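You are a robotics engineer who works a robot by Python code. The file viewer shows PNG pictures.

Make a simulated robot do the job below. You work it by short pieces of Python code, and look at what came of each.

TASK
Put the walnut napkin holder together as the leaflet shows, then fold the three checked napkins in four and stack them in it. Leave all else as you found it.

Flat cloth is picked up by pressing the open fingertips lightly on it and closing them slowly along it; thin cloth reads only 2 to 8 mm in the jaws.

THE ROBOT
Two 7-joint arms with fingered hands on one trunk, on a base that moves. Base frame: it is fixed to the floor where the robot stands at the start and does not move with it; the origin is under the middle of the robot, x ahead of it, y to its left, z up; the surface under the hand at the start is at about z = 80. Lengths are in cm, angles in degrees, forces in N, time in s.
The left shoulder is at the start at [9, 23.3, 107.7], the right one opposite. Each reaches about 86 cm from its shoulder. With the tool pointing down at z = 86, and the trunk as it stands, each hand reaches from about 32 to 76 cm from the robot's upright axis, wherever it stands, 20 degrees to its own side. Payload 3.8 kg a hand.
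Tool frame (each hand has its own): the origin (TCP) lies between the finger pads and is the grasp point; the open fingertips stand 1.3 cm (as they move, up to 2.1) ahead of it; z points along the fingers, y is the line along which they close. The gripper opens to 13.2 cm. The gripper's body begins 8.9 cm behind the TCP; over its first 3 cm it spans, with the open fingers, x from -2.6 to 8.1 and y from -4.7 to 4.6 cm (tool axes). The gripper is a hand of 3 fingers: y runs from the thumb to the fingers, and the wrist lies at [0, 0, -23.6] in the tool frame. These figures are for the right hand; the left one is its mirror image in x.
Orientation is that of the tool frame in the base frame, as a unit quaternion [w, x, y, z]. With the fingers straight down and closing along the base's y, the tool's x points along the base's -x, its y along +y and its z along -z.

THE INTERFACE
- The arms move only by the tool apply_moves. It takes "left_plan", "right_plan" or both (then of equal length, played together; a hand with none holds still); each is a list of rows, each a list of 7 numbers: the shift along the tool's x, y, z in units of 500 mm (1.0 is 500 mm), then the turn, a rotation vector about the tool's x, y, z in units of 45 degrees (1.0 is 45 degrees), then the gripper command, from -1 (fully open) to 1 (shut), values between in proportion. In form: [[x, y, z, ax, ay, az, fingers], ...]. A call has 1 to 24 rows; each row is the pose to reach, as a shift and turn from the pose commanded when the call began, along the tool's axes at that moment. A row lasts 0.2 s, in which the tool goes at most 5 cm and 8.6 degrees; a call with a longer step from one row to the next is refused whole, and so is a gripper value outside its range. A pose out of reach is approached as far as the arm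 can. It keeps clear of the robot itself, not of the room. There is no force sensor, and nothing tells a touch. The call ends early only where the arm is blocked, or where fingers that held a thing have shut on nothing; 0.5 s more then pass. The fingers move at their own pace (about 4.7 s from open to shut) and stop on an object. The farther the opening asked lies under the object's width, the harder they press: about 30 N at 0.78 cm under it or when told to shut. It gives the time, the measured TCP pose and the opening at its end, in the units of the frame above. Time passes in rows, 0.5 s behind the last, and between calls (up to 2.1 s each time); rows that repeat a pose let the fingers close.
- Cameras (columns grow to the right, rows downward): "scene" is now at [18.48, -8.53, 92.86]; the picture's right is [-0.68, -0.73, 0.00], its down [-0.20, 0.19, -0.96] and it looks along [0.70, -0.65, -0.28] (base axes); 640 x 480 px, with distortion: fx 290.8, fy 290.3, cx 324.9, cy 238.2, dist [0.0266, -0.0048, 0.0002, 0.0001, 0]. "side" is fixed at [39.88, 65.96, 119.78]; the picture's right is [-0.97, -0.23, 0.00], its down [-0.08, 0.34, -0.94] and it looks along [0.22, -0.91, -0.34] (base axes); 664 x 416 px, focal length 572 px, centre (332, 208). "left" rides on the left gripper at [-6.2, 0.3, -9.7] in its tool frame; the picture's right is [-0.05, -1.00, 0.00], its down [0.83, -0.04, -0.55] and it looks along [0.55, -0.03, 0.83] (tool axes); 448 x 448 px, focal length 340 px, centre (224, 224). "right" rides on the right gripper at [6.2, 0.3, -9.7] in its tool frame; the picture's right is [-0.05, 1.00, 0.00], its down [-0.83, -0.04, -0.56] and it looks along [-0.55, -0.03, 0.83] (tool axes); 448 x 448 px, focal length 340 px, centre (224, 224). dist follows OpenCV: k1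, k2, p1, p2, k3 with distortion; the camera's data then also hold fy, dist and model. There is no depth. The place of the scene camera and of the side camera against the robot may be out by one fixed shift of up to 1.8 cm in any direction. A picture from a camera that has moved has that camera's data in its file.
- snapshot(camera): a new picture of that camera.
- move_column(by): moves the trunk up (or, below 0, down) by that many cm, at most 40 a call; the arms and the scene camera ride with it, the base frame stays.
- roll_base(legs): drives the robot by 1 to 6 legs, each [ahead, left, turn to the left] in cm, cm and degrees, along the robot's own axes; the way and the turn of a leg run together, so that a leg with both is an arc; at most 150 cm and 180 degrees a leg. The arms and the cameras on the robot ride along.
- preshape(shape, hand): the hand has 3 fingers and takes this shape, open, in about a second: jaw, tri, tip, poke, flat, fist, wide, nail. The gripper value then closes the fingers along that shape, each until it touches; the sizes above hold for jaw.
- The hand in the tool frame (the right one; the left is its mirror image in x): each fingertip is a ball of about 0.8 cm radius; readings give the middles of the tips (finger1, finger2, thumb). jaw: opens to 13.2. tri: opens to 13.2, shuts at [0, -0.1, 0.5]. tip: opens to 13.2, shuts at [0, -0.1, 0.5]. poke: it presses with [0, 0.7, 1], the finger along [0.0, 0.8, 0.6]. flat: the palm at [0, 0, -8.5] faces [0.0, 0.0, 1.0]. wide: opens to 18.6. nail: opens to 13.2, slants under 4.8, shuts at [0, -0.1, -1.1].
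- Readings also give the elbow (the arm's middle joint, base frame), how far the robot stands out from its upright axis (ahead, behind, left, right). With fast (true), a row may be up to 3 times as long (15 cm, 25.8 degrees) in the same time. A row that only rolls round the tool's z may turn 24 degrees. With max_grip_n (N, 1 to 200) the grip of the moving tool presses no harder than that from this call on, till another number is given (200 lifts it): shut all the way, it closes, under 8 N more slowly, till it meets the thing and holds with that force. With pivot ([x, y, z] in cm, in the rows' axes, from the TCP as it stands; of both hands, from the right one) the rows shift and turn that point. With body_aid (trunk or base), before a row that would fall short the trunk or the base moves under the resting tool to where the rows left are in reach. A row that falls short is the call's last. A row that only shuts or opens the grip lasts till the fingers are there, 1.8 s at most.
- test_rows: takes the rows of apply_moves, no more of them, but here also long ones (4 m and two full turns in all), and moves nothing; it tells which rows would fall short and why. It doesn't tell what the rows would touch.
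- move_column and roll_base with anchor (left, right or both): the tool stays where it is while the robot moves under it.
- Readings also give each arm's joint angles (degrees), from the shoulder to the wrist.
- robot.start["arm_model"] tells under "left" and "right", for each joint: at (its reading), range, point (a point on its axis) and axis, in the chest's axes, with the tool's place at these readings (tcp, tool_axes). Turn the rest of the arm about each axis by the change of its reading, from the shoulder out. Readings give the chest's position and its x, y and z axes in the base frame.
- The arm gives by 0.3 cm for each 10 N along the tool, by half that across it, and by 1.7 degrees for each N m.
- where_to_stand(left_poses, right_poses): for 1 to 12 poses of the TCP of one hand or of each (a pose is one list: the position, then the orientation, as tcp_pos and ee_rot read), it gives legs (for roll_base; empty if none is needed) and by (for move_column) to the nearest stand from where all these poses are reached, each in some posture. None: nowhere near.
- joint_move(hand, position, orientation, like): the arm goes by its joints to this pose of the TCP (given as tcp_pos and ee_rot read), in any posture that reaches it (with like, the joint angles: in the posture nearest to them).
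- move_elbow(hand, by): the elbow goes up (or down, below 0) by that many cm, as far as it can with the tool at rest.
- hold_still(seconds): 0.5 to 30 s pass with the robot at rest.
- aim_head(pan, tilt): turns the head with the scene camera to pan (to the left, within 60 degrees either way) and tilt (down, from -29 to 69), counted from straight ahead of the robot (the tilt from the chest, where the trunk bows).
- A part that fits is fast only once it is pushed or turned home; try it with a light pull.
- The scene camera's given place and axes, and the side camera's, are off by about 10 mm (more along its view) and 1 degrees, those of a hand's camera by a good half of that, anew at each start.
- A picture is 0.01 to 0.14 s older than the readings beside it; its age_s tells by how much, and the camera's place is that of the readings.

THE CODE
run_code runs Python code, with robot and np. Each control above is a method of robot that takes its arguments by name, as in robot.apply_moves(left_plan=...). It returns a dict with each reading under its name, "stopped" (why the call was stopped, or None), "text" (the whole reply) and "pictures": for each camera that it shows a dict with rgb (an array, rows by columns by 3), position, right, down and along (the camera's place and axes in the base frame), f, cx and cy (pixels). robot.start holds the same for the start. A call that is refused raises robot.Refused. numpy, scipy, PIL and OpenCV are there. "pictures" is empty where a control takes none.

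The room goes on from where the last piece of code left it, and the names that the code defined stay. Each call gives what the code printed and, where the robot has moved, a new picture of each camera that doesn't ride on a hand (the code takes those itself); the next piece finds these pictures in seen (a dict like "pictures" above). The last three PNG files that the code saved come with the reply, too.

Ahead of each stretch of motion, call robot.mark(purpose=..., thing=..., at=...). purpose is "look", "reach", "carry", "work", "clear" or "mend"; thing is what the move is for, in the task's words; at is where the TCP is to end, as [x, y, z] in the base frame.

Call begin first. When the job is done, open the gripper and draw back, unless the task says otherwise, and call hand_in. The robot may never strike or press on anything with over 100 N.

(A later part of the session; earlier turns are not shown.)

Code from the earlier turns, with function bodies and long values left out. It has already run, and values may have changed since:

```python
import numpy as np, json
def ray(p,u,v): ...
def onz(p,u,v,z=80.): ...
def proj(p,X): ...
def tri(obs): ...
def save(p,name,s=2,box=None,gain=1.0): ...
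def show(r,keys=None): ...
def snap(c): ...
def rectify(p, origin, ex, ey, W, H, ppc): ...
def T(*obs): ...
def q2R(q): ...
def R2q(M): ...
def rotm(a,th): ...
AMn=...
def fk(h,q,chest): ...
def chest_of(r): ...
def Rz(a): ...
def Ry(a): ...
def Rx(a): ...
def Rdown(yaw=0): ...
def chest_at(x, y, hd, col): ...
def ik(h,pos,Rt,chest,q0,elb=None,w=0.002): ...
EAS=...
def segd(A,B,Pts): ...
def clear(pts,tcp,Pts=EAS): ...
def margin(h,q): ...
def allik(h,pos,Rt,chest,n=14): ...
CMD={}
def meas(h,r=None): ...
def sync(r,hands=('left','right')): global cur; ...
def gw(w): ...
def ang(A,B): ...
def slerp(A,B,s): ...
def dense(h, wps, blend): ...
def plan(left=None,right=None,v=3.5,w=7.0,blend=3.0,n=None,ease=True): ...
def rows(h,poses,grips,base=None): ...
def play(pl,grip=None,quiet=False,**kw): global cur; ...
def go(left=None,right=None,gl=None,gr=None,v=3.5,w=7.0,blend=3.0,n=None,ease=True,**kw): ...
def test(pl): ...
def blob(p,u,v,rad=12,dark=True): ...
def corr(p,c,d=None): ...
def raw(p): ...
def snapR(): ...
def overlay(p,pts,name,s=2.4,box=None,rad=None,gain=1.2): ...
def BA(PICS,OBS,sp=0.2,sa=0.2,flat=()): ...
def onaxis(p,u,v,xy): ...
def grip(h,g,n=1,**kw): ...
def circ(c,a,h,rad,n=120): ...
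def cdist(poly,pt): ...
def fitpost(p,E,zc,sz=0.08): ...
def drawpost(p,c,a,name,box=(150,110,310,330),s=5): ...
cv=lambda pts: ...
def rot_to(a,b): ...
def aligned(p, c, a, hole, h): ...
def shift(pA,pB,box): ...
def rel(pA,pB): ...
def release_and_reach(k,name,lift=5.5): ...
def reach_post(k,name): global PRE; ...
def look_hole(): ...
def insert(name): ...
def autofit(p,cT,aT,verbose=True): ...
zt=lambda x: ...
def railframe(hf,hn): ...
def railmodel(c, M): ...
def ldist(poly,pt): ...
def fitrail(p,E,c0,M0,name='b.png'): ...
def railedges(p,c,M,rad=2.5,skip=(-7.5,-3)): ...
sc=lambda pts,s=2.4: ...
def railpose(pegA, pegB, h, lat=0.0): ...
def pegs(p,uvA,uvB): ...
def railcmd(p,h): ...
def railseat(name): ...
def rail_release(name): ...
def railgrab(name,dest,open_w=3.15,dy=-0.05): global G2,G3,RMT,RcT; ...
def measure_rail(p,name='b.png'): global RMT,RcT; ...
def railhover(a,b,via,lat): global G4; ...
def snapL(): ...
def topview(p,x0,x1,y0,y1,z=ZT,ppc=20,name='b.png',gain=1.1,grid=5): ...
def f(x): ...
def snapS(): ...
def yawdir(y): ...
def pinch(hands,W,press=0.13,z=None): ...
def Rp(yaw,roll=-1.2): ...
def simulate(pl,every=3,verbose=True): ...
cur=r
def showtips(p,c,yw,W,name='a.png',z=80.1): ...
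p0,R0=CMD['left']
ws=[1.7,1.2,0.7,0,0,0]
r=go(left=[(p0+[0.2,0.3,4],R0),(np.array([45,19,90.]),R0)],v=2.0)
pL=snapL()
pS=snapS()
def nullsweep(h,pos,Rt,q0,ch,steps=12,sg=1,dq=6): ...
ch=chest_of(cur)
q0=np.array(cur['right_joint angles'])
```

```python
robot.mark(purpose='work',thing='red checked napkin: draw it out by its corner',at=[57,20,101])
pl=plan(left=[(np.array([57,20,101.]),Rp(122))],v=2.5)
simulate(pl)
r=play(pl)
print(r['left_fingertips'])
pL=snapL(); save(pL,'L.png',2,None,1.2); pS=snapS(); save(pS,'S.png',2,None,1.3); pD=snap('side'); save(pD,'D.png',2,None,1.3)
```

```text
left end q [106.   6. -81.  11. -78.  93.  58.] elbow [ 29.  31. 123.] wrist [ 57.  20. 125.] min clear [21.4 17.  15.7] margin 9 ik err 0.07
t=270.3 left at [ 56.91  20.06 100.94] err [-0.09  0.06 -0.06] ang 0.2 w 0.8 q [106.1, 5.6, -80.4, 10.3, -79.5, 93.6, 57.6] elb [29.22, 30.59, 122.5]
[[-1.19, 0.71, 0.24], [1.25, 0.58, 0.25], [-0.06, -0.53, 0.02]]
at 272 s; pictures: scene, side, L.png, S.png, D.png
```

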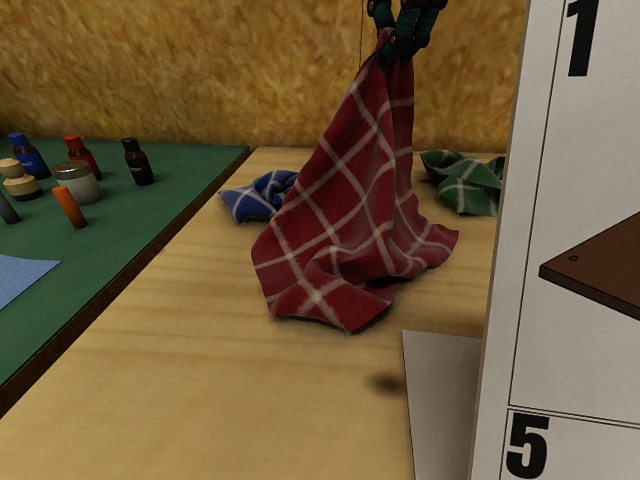

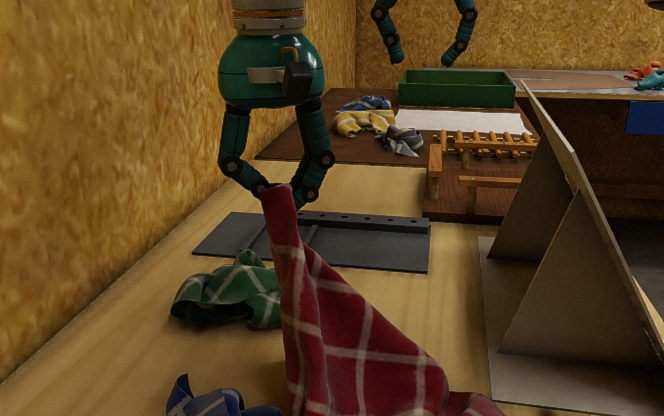

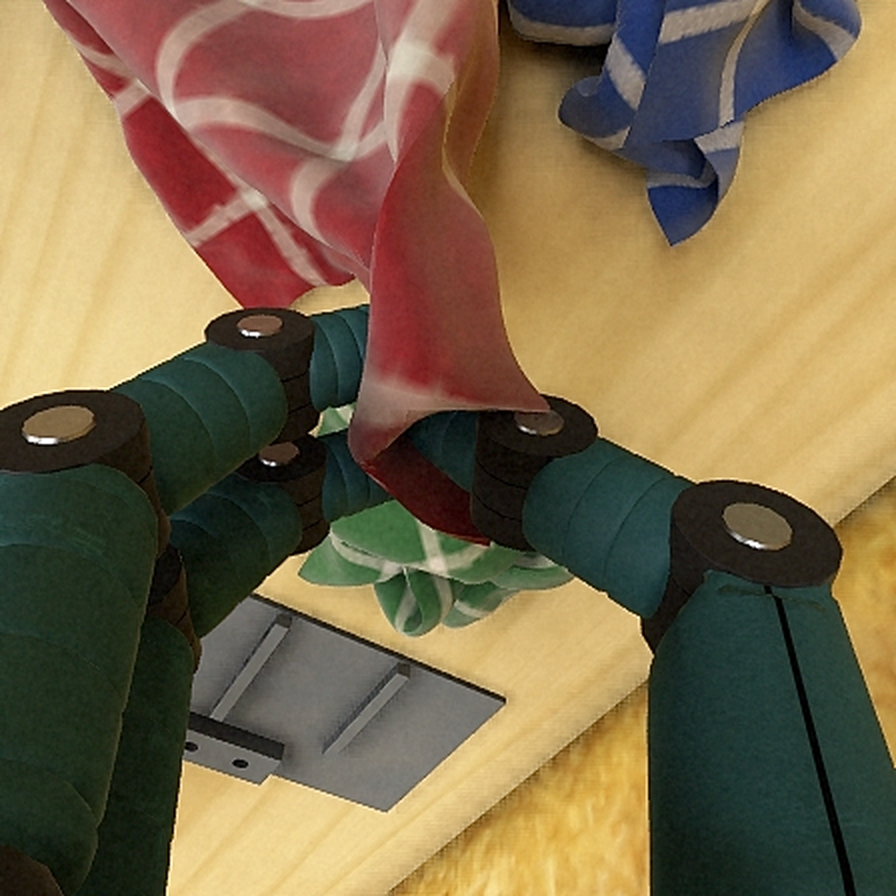

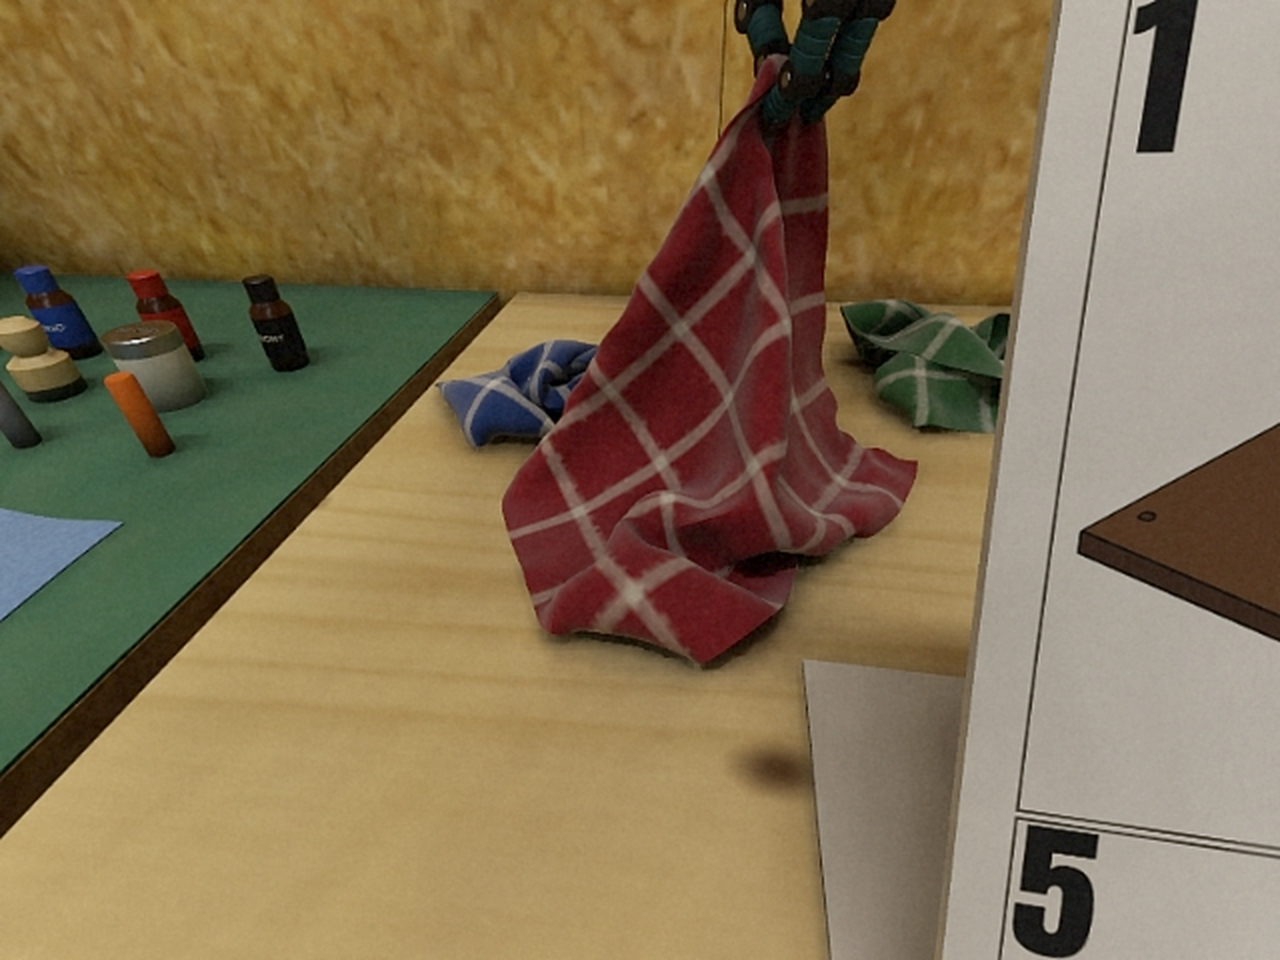

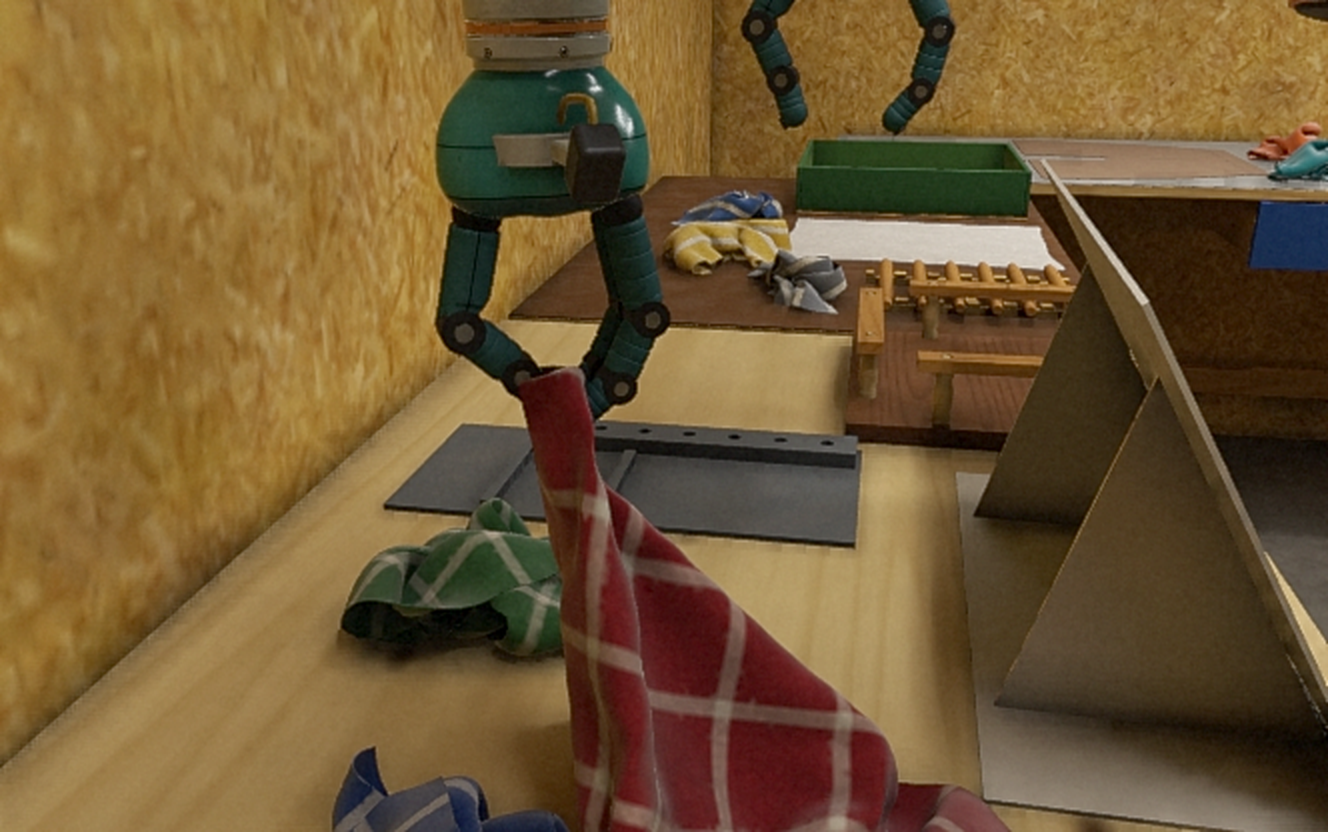

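```python
Bp=onz(pS,917/2,461/2,80.3); print('B',Bp, 'C',onz(pS,703/2,665/2,80.3))
robot.mark(purpose='reach',thing='second corner of the red checked napkin',at=[50.5,14,88])
r=robot.move_elbow(hand='right',by=8); cur=r; print(r['stopped'],r['right_elbow'],r['right_joint angles'],meas('right')[0])
pl=plan(left=[(np.array([51,31,98.]),Rp(128)),(np.array([45.5,37,93.]),Rp(135))],right=[(np.array([49,4,107.]),Rp(70)),(np.array([50,13.,90.]),Rp(52))],v=3,blend=5)
simulate(pl); r=test(pl)
```

```text
B [54.48  8.6  80.3 ] C [35.17 21.26 80.3 ]
None [22.0, -21.5, 136.5] [123.5, 63.9, -105.5, 84.1, -59.3, 85.4, 38.4] [ 46.99  -5.01 111.94]
left end q [  91.   12.   -2.    6. -161.  110.   52.] elbow [ 31.  38. 118.] wrist [ 61.  36. 114.] min clear [20.5 19.9 26.1] margin 3 ik err 9.91
right end q [ 108.   30. -113.   69.  -59.   62.   88.] elbow [ 31.  -6. 126.] wrist [ 50.  13. 114.] min clear [18.4 15.7 16.6] margin 31 ik err 0.0
every row is in reach
left fingertips at the last pose, as now bent (base frame): [[44.2, 37.4, 92.7], [45.9, 35.7, 92.8], [45.9, 37.4, 93.0]]
right fingertips at the last pose, as now bent (base frame): [[46.8, 14.0, 89.6], [48.3, 15.8, 89.6], [52.5, 11.1, 89.5]]
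at 274 s; pictures: scene, side
```

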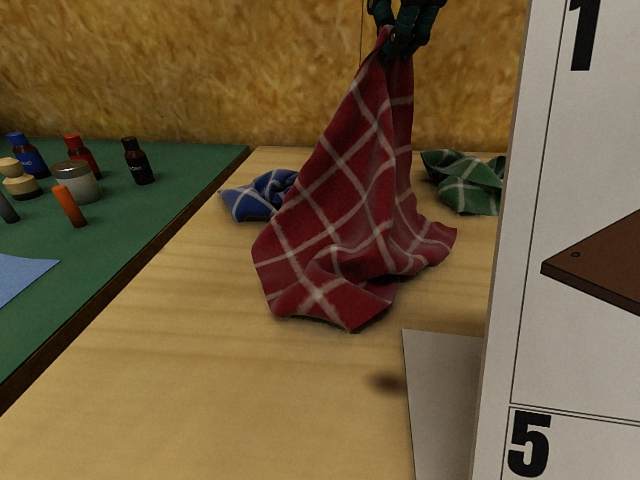

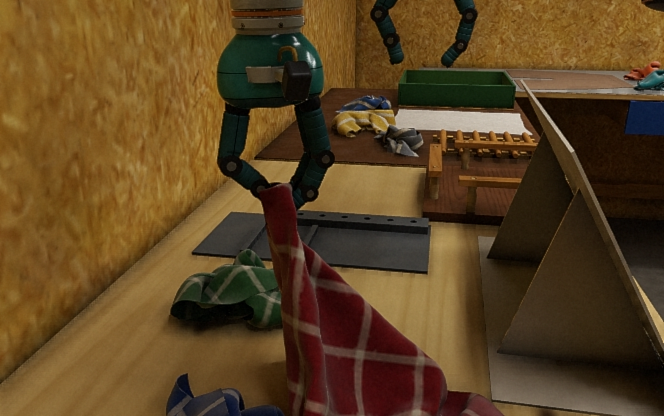

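```python
pl=plan(left=[(np.array([51,31,98.]),Rp(128)),(np.array([45.5,37.5,93.]),Rp(135))],right=[(np.array([49,2,108.]),Rp(75)),(np.array([50.5,13.5,90.]),Rp(55))],v=2.6,blend=5)
r=play(pl,{'right':gw(4.6)})
pR=snapR(); save(pR,'R.png',2,None,1.2); pS=snapS(); save(pS,'S.png',2,None,1.3); pD=snap('side'); save(pD,'D.png',2,None,1.3)
```

```text
t=278.3 left at [45.54 37.46 92.99] err [ 0.04 -0.04 -0.01] ang 0.24 w 0.8 q [89.8, 56.9, -82.7, 92.9, -84.1, 78.8, 98.8] elb [26.2, 59.82, 121.98]
t=278.3 right at [50.45 13.53 90.01] err [-0.05  0.03  0.01] ang 0.28 w 4.47 q [107.6, 28.6, -111.8, 66.5, -59.3, 63.6, 83.9] elb [31.22, -5.81, 125.7]
at 280 s; pictures: scene, side, R.png, S.png, D.png
```

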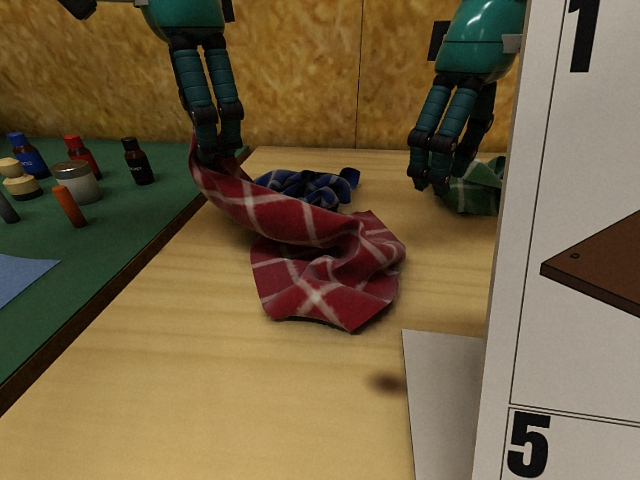

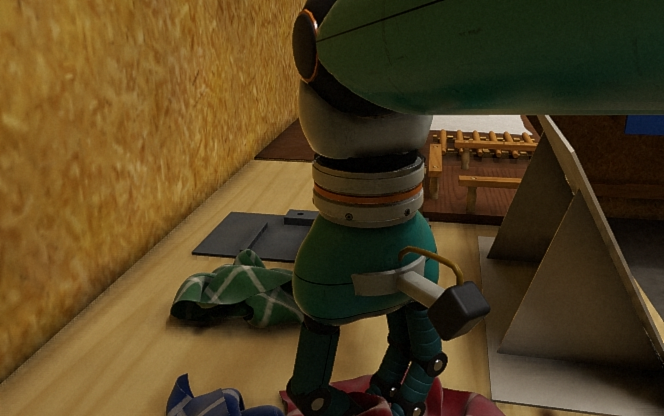

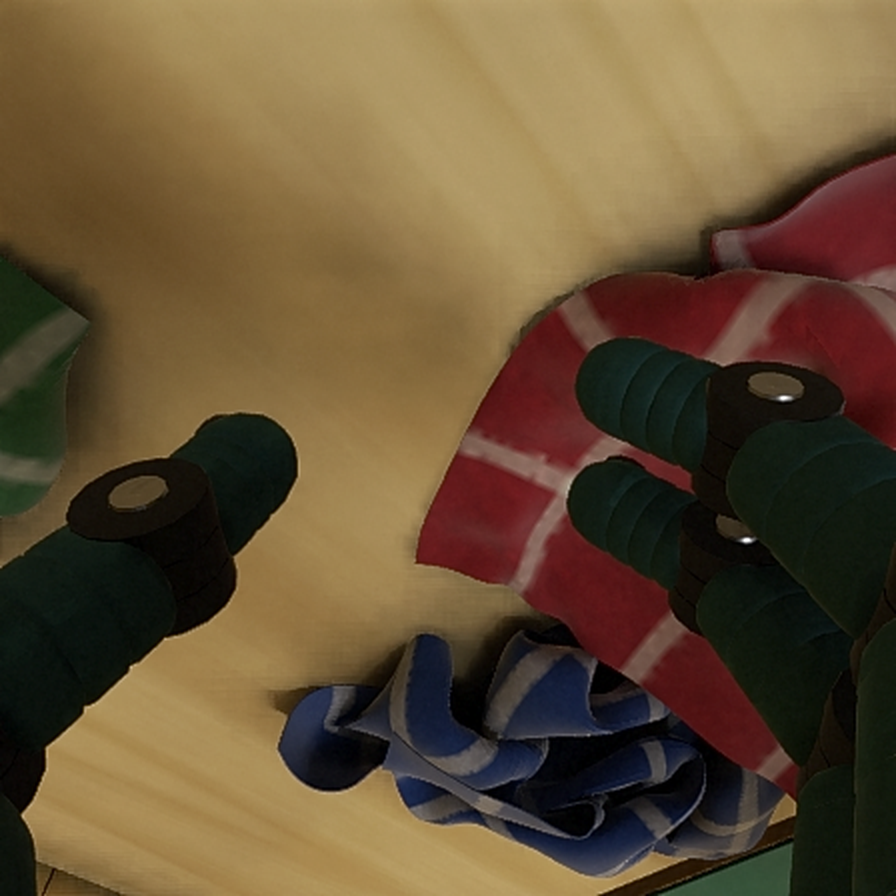

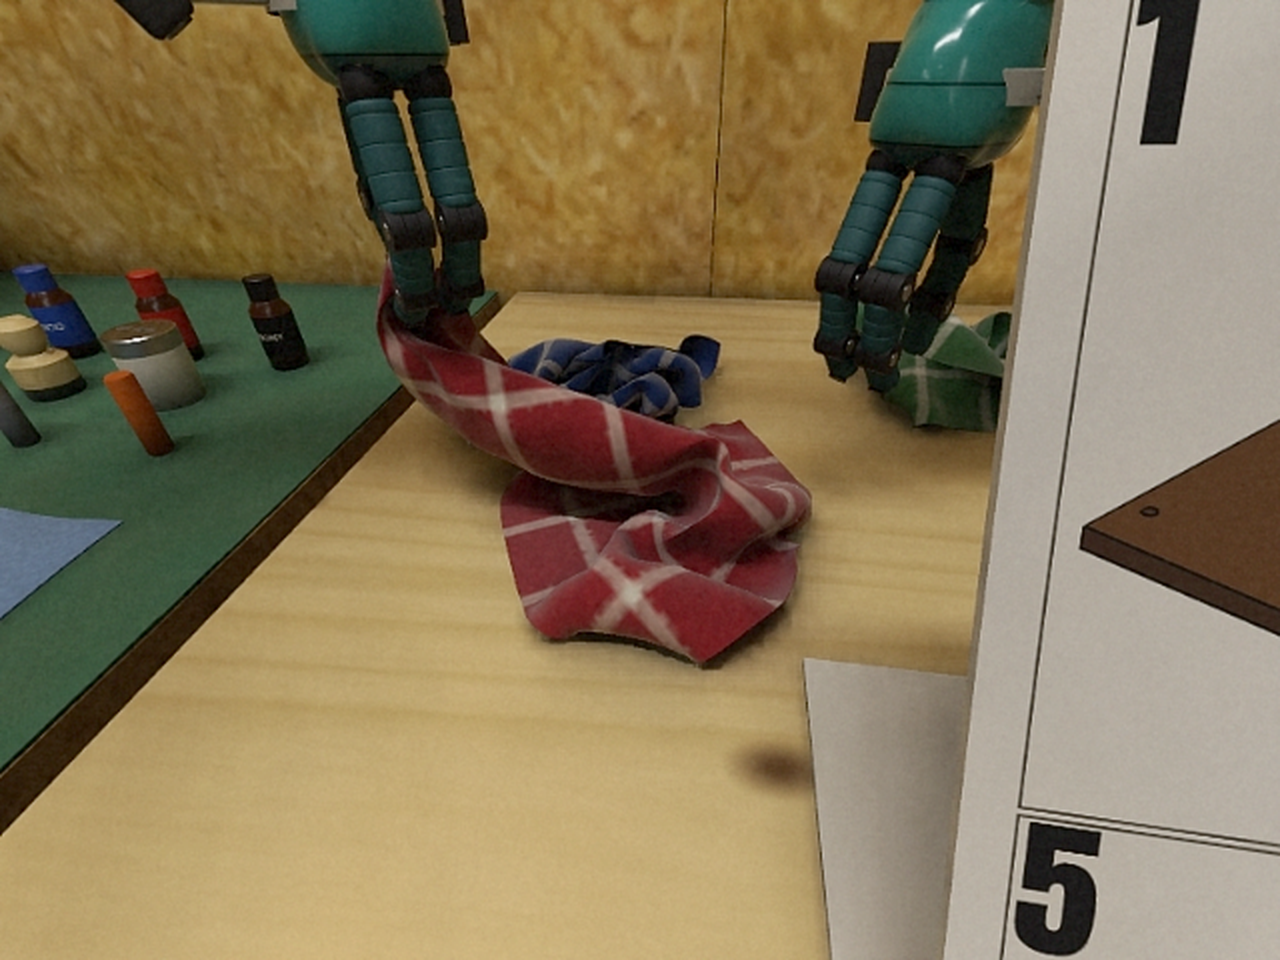

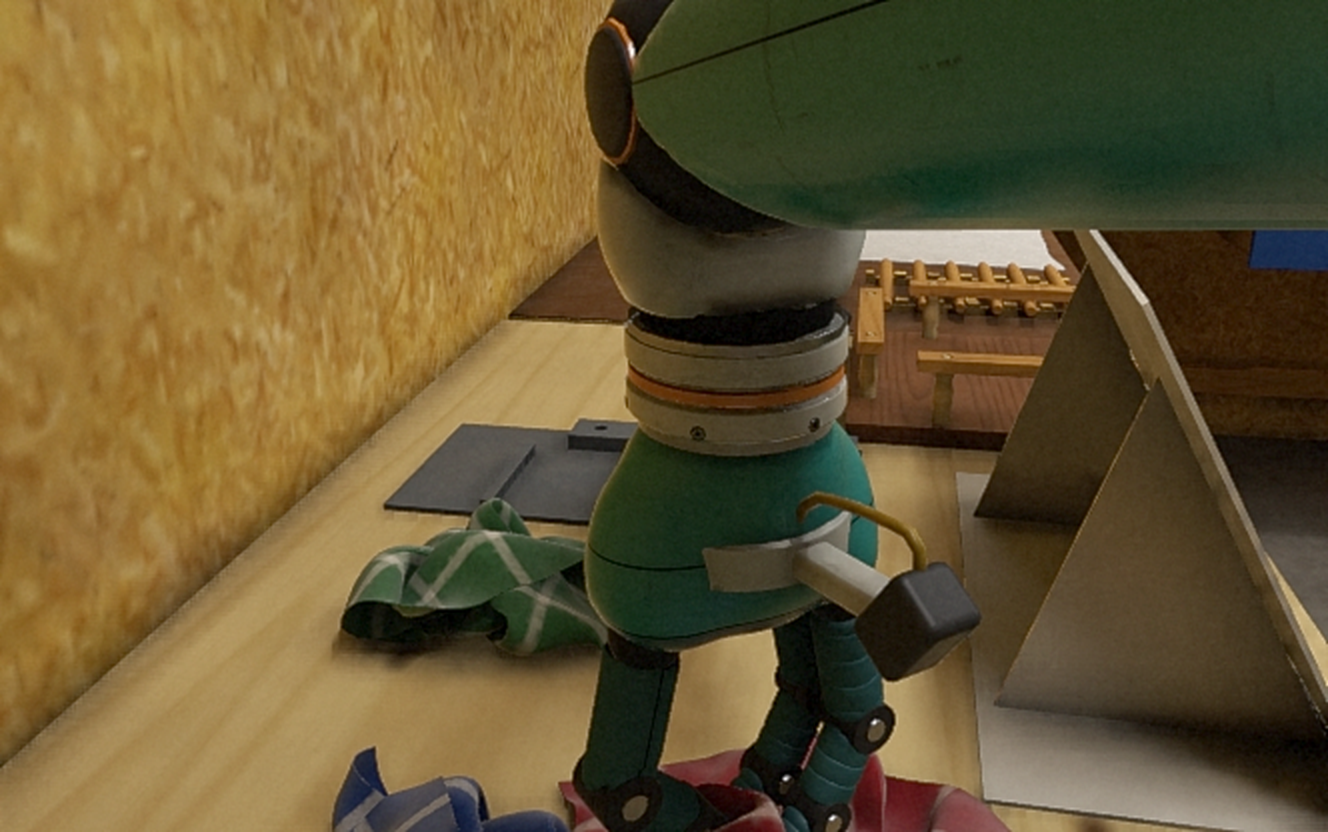

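```python
save(pS,'S.png',7,(320,190,430,280),1.3)
print(T((pR,417,562,2),(pS,740,420,2)))
print(T((pR,463,437,2),(pS,778,461,2)))
print(T((pR,565,297,2),(pS,810,497,2)))
print(T((pR,572,480,2),(pS,733,463,2)))
topview(pR,40,62,10,36,81.5,36,'b.png',1.4,2);
```

```text
(array([57.32, 21.08, 80.76]), [0.29, 0.29])
(array([53.03, 18.16, 80.2 ]), [0.26, 0.26])
(array([47.88, 16.09, 80.99]), [0.04, 0.04])
(array([50.89, 21.2 , 81.11]), [0.27, 0.27])
at 280 s; pictures: S.png, b.png
```

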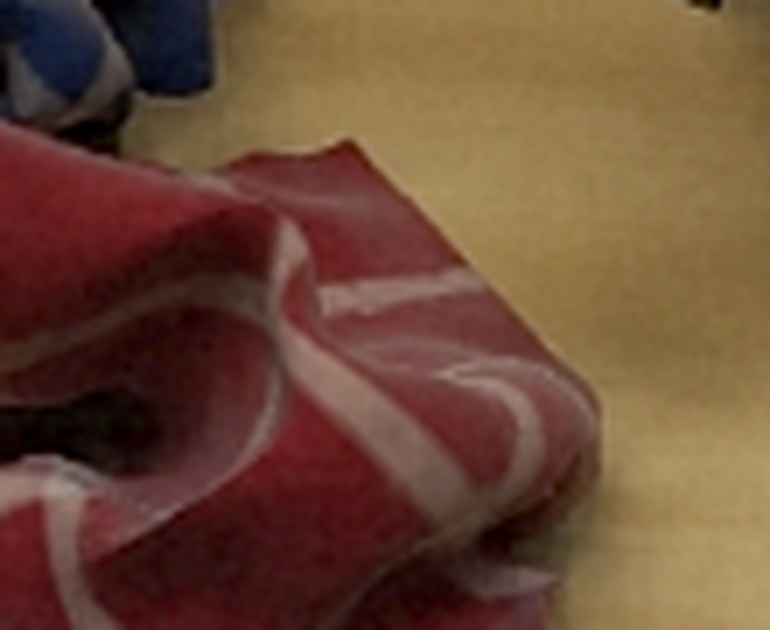

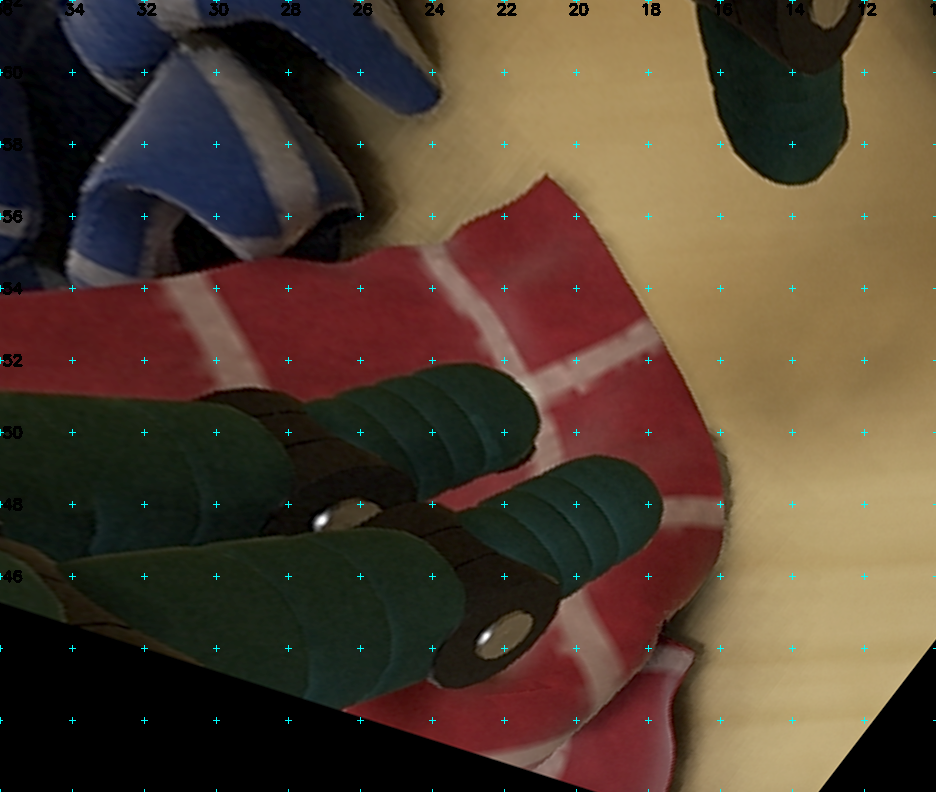

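```python
ywB=86; dB=yawdir(ywB); WB=4.4
thB=np.array([57.3,21.1,0])+dB*1.7; cB=thB+dB*(WB+1.7)/2; print(cB)
pl=plan(right=[(np.r_[cB[:2],85.5],Rp(ywB))],v=2.6)
pl2=plan(right=[(np.r_[cB[:2],85.5],Rp(ywB)),(np.r_[cB[:2],81.1],Rp(ywB))],v=2.6); simulate(pl2)
robot.mark(purpose='reach',thing='second corner of the red checked napkin',at=[float(cB[0]),float(cB[1]),81.15])
r=play(pl,{'right':gw(WB)})
pR=snapR(); showtips(pR,cB,ywB,WB,'a.png',80.4); pS=snapS(); save(pS,'S.png',5,(260,130,460,300),1.3)
```

```text
[52.56 21.43  0.  ]
right end q [  94.    2. -107.   25.  -62.   70.   42.] elbow [ 29.   6. 114.] wrist [ 53.  21. 105.] min clear [ 6.7  5.4 20.1] margin 23 ik err 0.01
t=282.3 right at [52.51 21.48 85.51] err [-0.05  0.05  0.01] ang 0.17 w 4.35 q [99.3, 7.9, -106.1, 35.5, -61.5, 71.5, 46.7] elb [30.32, 4.01, 117.8]
at 283 s; pictures: scene, side, a.png, S.png
```

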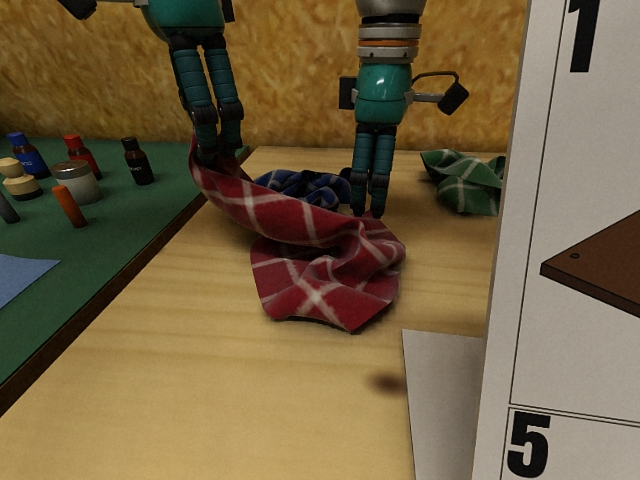

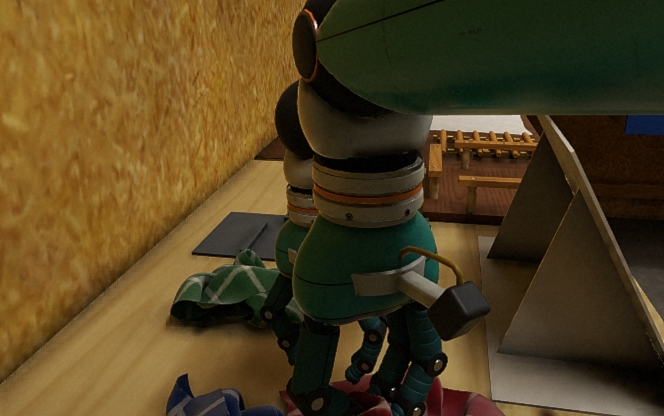

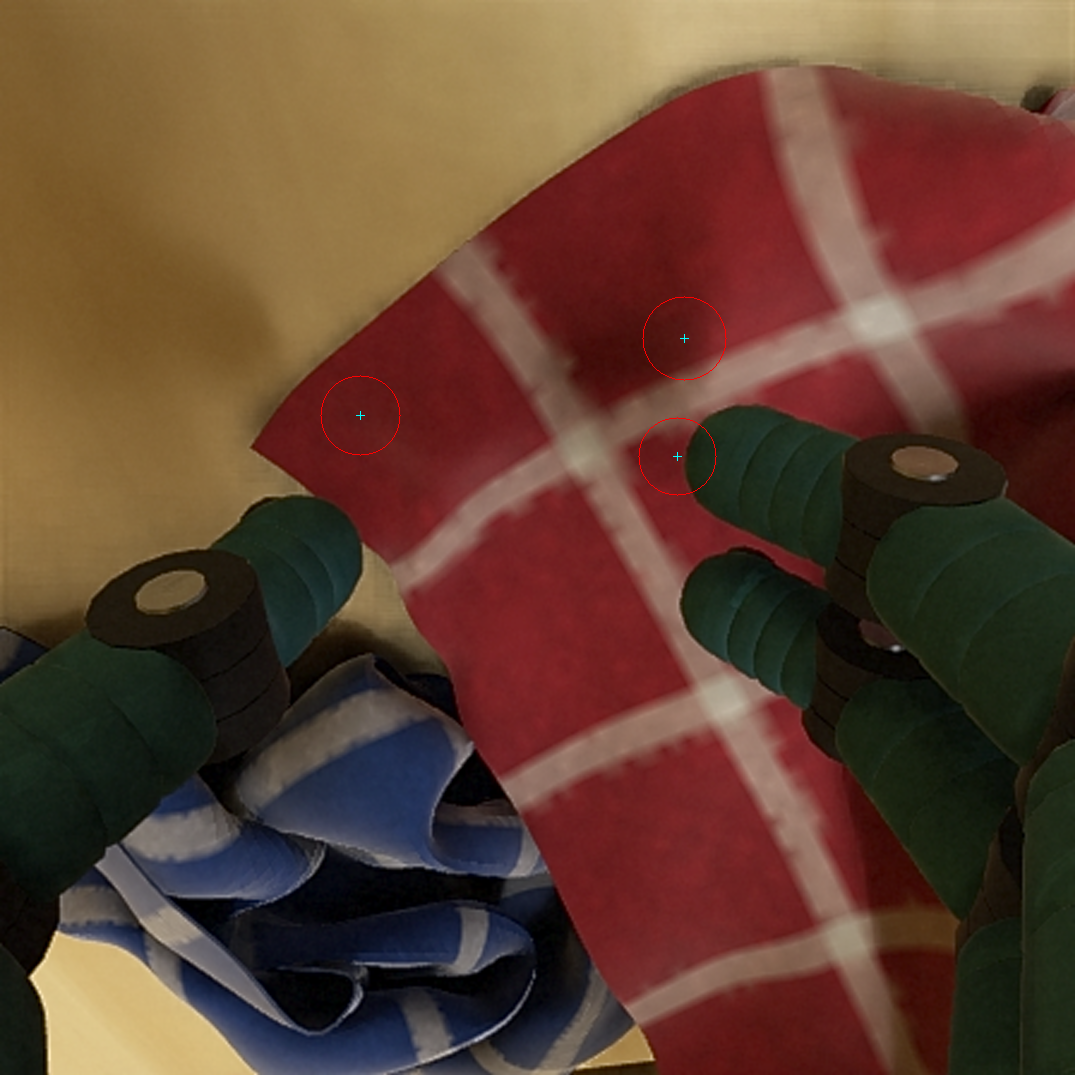

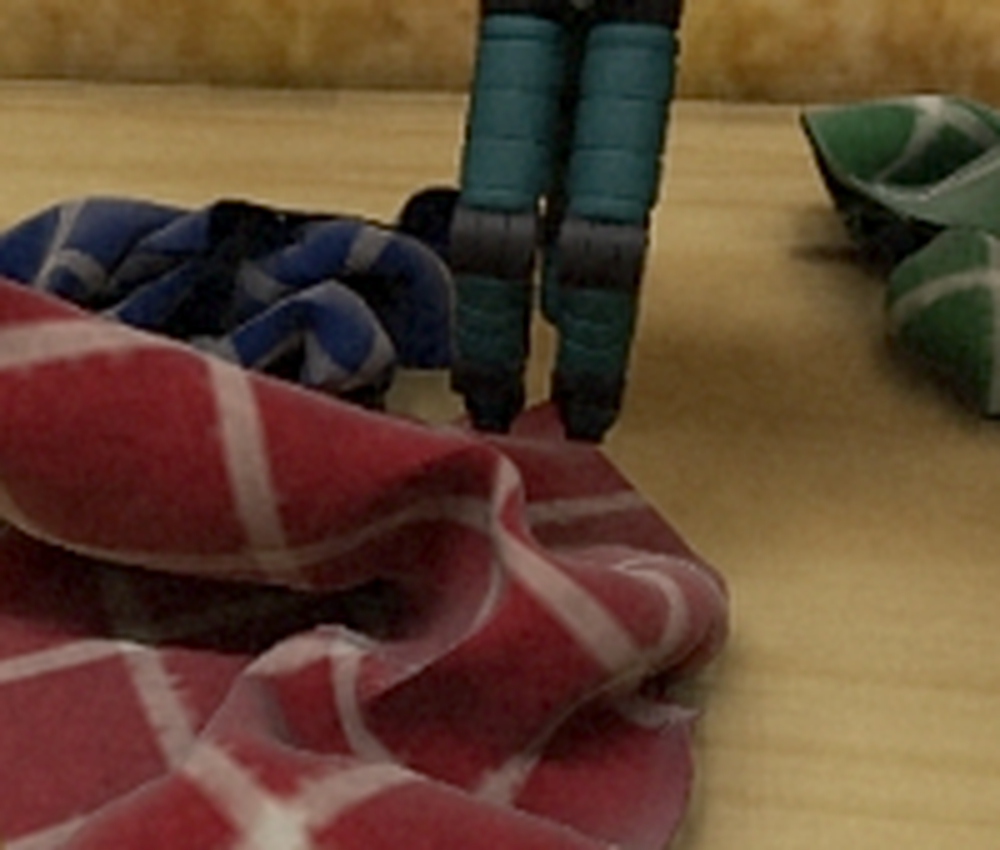

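```python
ch=chest_of(cur); q0=np.array(cur['right_joint angles']); tg=np.r_[cB[:2],81.1]
print(EAS.min(0),EAS.max(0))
for dx,dy in [(0,0),(2.5,0),(3.5,0)]:
    ch2=(ch[0]+np.array([dx,dy,0]),ch[1]) if isinstance(ch,tuple) else None
    print('base +',dx,dy)
    for q,e,c,m in nullsweep('right',tg,Rp(ywB),q0,ch2,5,1,12): print('  ',q.round(0),e.round(0),np.array(c),round(m))
for tilt in (6,10):
    print('tilt',tilt)
    for q,e,c,m in nullsweep('right',tg,Rp(ywB)@Ry(tilt),q0,ch,4,1,12): print('  ',q.round(0),e.round(0),np.array(c),round(m))
    for q,e,c,m in nullsweep('right',tg,Rp(ywB)@Ry(-tilt),q0,ch,4,1,12): print(' -',q.round(0),e.round(0),np.array(c),round(m))
```

```text
[ 17.5 -25.6  81. ] [ 31.4  15.8 107.5]
base + 0 0
   [  94.    2. -107.   26.  -62.   70.   42.] [ 29.   6. 114.] [ 6.7  5.4 23.1] 24
   [  96.    2. -115.   25.  -54.   69.   41.] [ 29.   6. 114.] [ 7.2  5.8 23.1] 23
   [  97.    1. -122.   25.  -45.   67.   40.] [ 29.   7. 115.] [ 7.6  6.  23.1] 23
   [  99.   -0. -130.   25.  -36.   66.   38.] [ 29.   7. 115.] [ 7.9  6.2 23.1] 17
   [ 100.   -1. -138.   25.  -27.   65.   36.] [ 29.   8. 115.] [ 8.2  6.4 23.1] 9
base + 2.5 0
   [  97.   10. -109.   45.  -64.   65.   53.] [ 33.   3. 117.] [ 9.4  9.  23.1] 33
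   [ 100.    9. -116.   44.  -56.   62.   51.] [ 33.   3. 118.] [10.4  9.7 23.1] 31
   [ 102.    7. -123.   44.  -47.   59.   48.] [ 33.   4. 119.] [11.2 10.2 23.1] 24
   [ 104.    5. -130.   44.  -38.   57.   46.] [ 32.   5. 119.] [11.9 10.5 23.1] 17
   [ 106.    3. -137.   44.  -30.   55.   43.] [ 32.   6. 120.] [12.4 10.7 23.1] 10
base + 3.5 0
   [  98.   11. -109.   50.  -65.   63.   56.] [ 34.   2. 117.] [10.2 10.1 23.1] 34
   [ 101.   10. -116.   50.  -56.   60.   53.] [ 34.   3. 119.] [11.2 10.8 23.1] 31
   [ 104.    9. -123.   49.  -48.   57.   51.] [ 34.   4. 120.] [12.2 11.4 23.1] 24
   [ 106.    7. -130.   49.  -39.   55.   48.] [ 34.   5. 120.] [12.9 11.7 23.1] 17
   [ 108.    4. -136.   49.  -30.   53.   45.] [ 33.   6. 121.] [13.5 11.9 23.1] 11
tilt 6
   [  91.   -9. -105.    4.  -68.   79.   35.] [ 26.  11. 111.] [ 6.2  2.4 23.1] 2
   [ 91.  -9. -95.   4. -78.  79.  35.] [ 26.  11. 111.] [ 6.3  2.6 23.1] 2
   [ 90.  -9. -87.   4. -85.  80.  35.] [ 26.  11. 112.] [ 6.4  2.7 23.1] 2
   [ 90.  -9. -82.   4. -91.  80.  35.] [ 26.  11. 112.] [ 6.5  2.9 23.1] 2
 - [  94.   10. -105.   37.  -62.   63.   44.] [ 31.   2. 115.] [ 7.7  6.8 22.4] 33
 - [  96.    9. -113.   37.  -53.   61.   43.] [ 31.   3. 116.] [ 8.6  7.4 22.4] 32
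 - [  99.    8. -120.   37.  -44.   59.   41.] [ 30.   3. 117.] [ 9.3  7.9 22.4] 27
 - [ 101.    7. -127.   37.  -36.   57.   38.] [ 30.   4. 117.] [10.   8.3 22.4] 20
tilt 10
   [ 92.  -6. -97.  13. -80.  79.  42.] [ 27.  10. 112.] [ 6.1  3.3 23. ] 11
   [ 91.  -6. -95.  13. -81.  79.  42.] [ 27.  10. 112.] [ 6.1  3.3 23. ] 11
   [ 91.  -6. -95.  13. -82.  79.  42.] [ 27.  10. 112.] [ 6.1  3.3 23. ] 11
   [ 91.  -6. -95.  13. -82.  79.  42.] [ 27.  10. 112.] [ 6.1  3.3 23. ] 11
 - [  93.   14. -104.   42.  -61.   60.   44.] [ 31.   0. 115.] [ 8.   7.1 22.2] 37
 - [  96.   13. -111.   42.  -53.   57.   42.] [ 31.   1. 116.] [ 9.   7.8 22.2] 36
 - [  98.   12. -118.   42.  -44.   55.   40.] [ 31.   2. 117.] [ 9.9  8.5 22.2] 29
 - [ 101.   10. -125.   42.  -35.   53.   37.] [ 31.   2. 118.] [10.7  8.9 22.2] 22
at 283 s; pictures: none, as the robot has not moved
```

```python
r=robot.roll_base(legs=[[2.8,0,0]],anchor='both'); cur=r
print(r['text'])
print(meas('left')[0]-CMD['left'][0],meas('right')[0]-CMD['right'][0])
pR=snapR(); showtips(pR,cB,ywB,WB,'a.png',80.4)
```

```text
t: 287.4
left_tcp_pos: [45.45, 37.52, 92.97]
left_ee_rot: [0.011, 0.924, -0.381, -0.004]
left_gripper_width: 0.8
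left_shape: tip
left_fingertips: [[-1.19, 0.71, 0.24], [1.25, 0.58, 0.25], [-0.01, -0.42, 0.04]]
left_joint angles: [89.8, 57.1, -82.7, 93.1, -84.1, 78.8, 98.9]
left_elbow: [26.21, 59.9, 122.0]
right_tcp_pos: [52.52, 21.47, 85.51]
right_ee_rot: [-0.008, -0.683, 0.73, 0.008]
right_gripper_width: 4.35
right_shape: jaw
right_fingertips: [[1.2, 3.0, 0.48], [-1.24, 3.01, 0.57], [-0.01, -3.08, 0.43]]
right_joint angles: [99.3, 7.9, -106.1, 35.5, -61.6, 71.4, 46.3]
right_elbow: [30.32, 4.01, 117.8]
trunk travel left (down, up): [-48.1, 0.1]
robot x, y, heading: [-3.42, 18.82, -0.2]
stands out: [63.0, 28.0, 49.0, 31.0]
chest position: [-5.03, 18.53, 118.26]
chest axes: [[0.992, 0.0039, -0.1263], [-0.0039, 1.0, 0.0], [0.1263, 0.0005, 0.992]]
head pan, tilt: [10.0, 36.1]
stopped in leg 1: the robot was blocked (the scanner: something stands in the base's way); the commanded pose is now the measured one
[-0.05  0.02 -0.03] [-0.04  0.04  0.01]
at 288 s; pictures: scene, side, a.png
```

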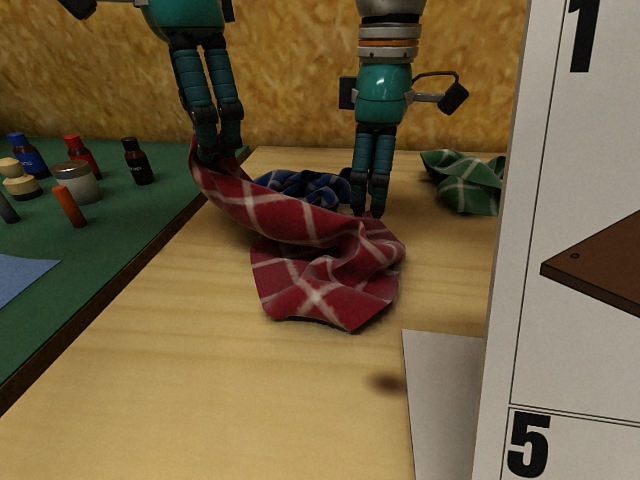

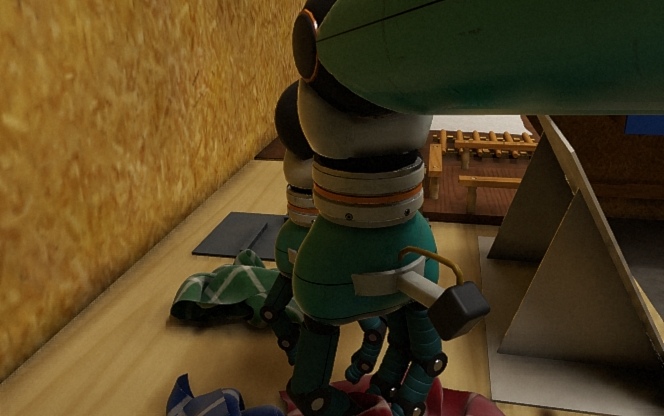

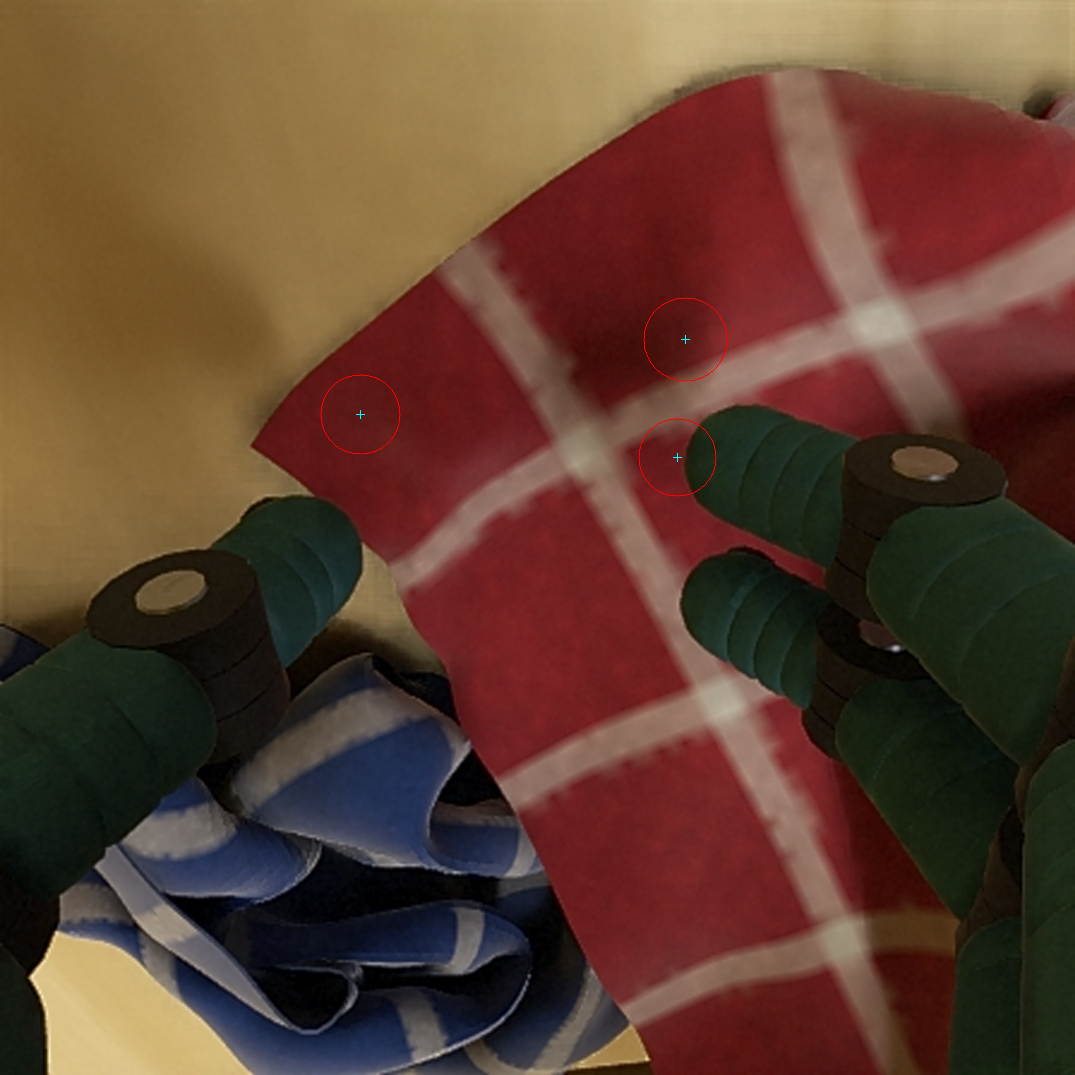

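```python
sync(r); 
def turned(ch,base,dx,dy,dth):
    b=np.array([base[0],base[1],0]); return (b+np.array([dx,dy,0])+Rz(dth)@(ch[0]-b),Rz(dth)@ch[1])
ch=chest_of(cur); print(ch); base=cur['robot x, y, heading']
for dth in (8,12,15):
    ch2=turned(ch,base,0,-1.5,dth); print('turn',dth)
    for tg_,yw_ in [(tg,86),(np.array([50,17,81.2]),60),(np.array([46,19,81.2]),45)]:
        q,e,pts=ik('right',tg_,Rp(yw_),ch2,q0); print('  R',q.round(0),pts[3].round(0),np.array(clear(pts,tg_)),round(margin('right',q)))
    for tg_,yw_ in [(np.array([44,43,81.2]),135),(np.array([46,44,112]),135)]:
        q,e,pts=ik('left',tg_,Rp(yw_),ch2,np.array(cur['left_joint angles'])); print('  L',q.round(0),pts[3].round(0),np.array(clear(pts,tg_)),round(margin('left',q)),round(e,2))
```

```text
(array([ -5.03,  18.53, 118.26]), array([[ 0.99, -0.  ,  0.13],
       [ 0.  ,  1.  ,  0.  ],
       [-0.13,  0.  ,  0.99]]))
turn 8
  R [  96.   17. -109.   46.  -63.   64.   54.] [ 34.   2. 117.] [ 9.7  9.6 23.1] 38
  R [ 100.   28. -115.   67.  -64.   55.   87.] [ 35.  -3. 121.] [13.2 12.  19.7] 32
  R [ 104.   27. -119.   76.  -65.   50.  111.] [ 35.  -2. 123.] [15.1 11.4 16. ] 28
  L [ 80.  48. -87.  82. -91.  69.  87.] [ 22.  60. 116.] [42.4 30.9 30.9] 46 0.01
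  L [106.  55. -77.  75. -73.  99.  80.] [ 21.  59. 130.] [44.  42.9 32.5] 16 0.0
turn 12
  R [  96.   24. -111.   55.  -64.   61.   59.] [ 36.   1. 118.] [11.1 11.6 23.1] 36
  R [ 100.   33. -117.   73.  -65.   53.   91.] [ 36.  -3. 122.] [14.1 13.3 19.7] 30
  R [ 104.   32. -121.   81.  -66.   47.  115.] [ 36.  -2. 124.] [15.7 12.3 16. ] 26
  L [ 82.  42. -87.  77. -91.  70.  84.] [ 21.  59. 115.] [42.5 31.  31. ] 45 0.0
  L [108.  49. -77.  69. -74. 100.  77.] [ 20.  57. 130.] [44.5 42.6 32.5] 15 0.0
turn 15
  R [  96.   29. -112.   60.  -65.   59.   62.] [ 37.   1. 119.] [12.  12.9 23.1] 35
  R [ 100.   37. -118.   77.  -66.   51.   93.] [ 38.  -4. 123.] [14.6 14.2 19.7] 29
  R [ 105.   35. -122.   85.  -67.   46.  117.] [ 37.  -2. 125.] [16.2 12.9 16. ] 25
  L [ 83.  38. -86.  72. -90.  71.  81.] [ 20.  58. 115.] [42.4 31.  31. ] 44 0.0
  L [109.  44. -77.  64. -74. 100.  75.] [ 20.  56. 130.] [44.6 42.4 32.5] 15 0.0
at 288 s; pictures: none, as the robot has not moved
```

```python
r=robot.roll_base(legs=[[0,-1.5,12]],anchor='both'); sync(r)
show(r,['robot x, y, heading','left_tcp_pos','right_tcp_pos','left_gripper_width','left_fingertips','right_joint angles','right_elbow','left_joint angles']); print(r['stopped'])
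pl2=plan(right=[(np.r_[cB[:2],81.1],Rp(ywB))],v=1.3); simulate(pl2)
pR=snapR(); showtips(pR,cB,ywB,WB,'a.png',80.4)
```

```text
left_tcp_pos : [45.25, 37.78, 93.02]
left_gripper_width : 0.8
left_joint angles : [93.1, 41.1, -82.0, 79.2, -84.3, 81.2, 89.8]
right_tcp_pos : [52.44, 21.77, 85.53]
right_joint angles : [100.5, 27.3, -109.5, 59.7, -63.5, 63.9, 60.4]
right_elbow : [36.31, 0.32, 121.49]
robot x, y, heading : [-2.89, 17.11, 12.4]
None
right end q [  96.   25. -111.   56.  -65.   61.   60.] elbow [ 36.   1. 119.] wrist [ 53.  21. 105.] min clear [11.2 11.8 22.9] margin 36 ik err 0.01
at 293 s; pictures: scene, side, a.png
```

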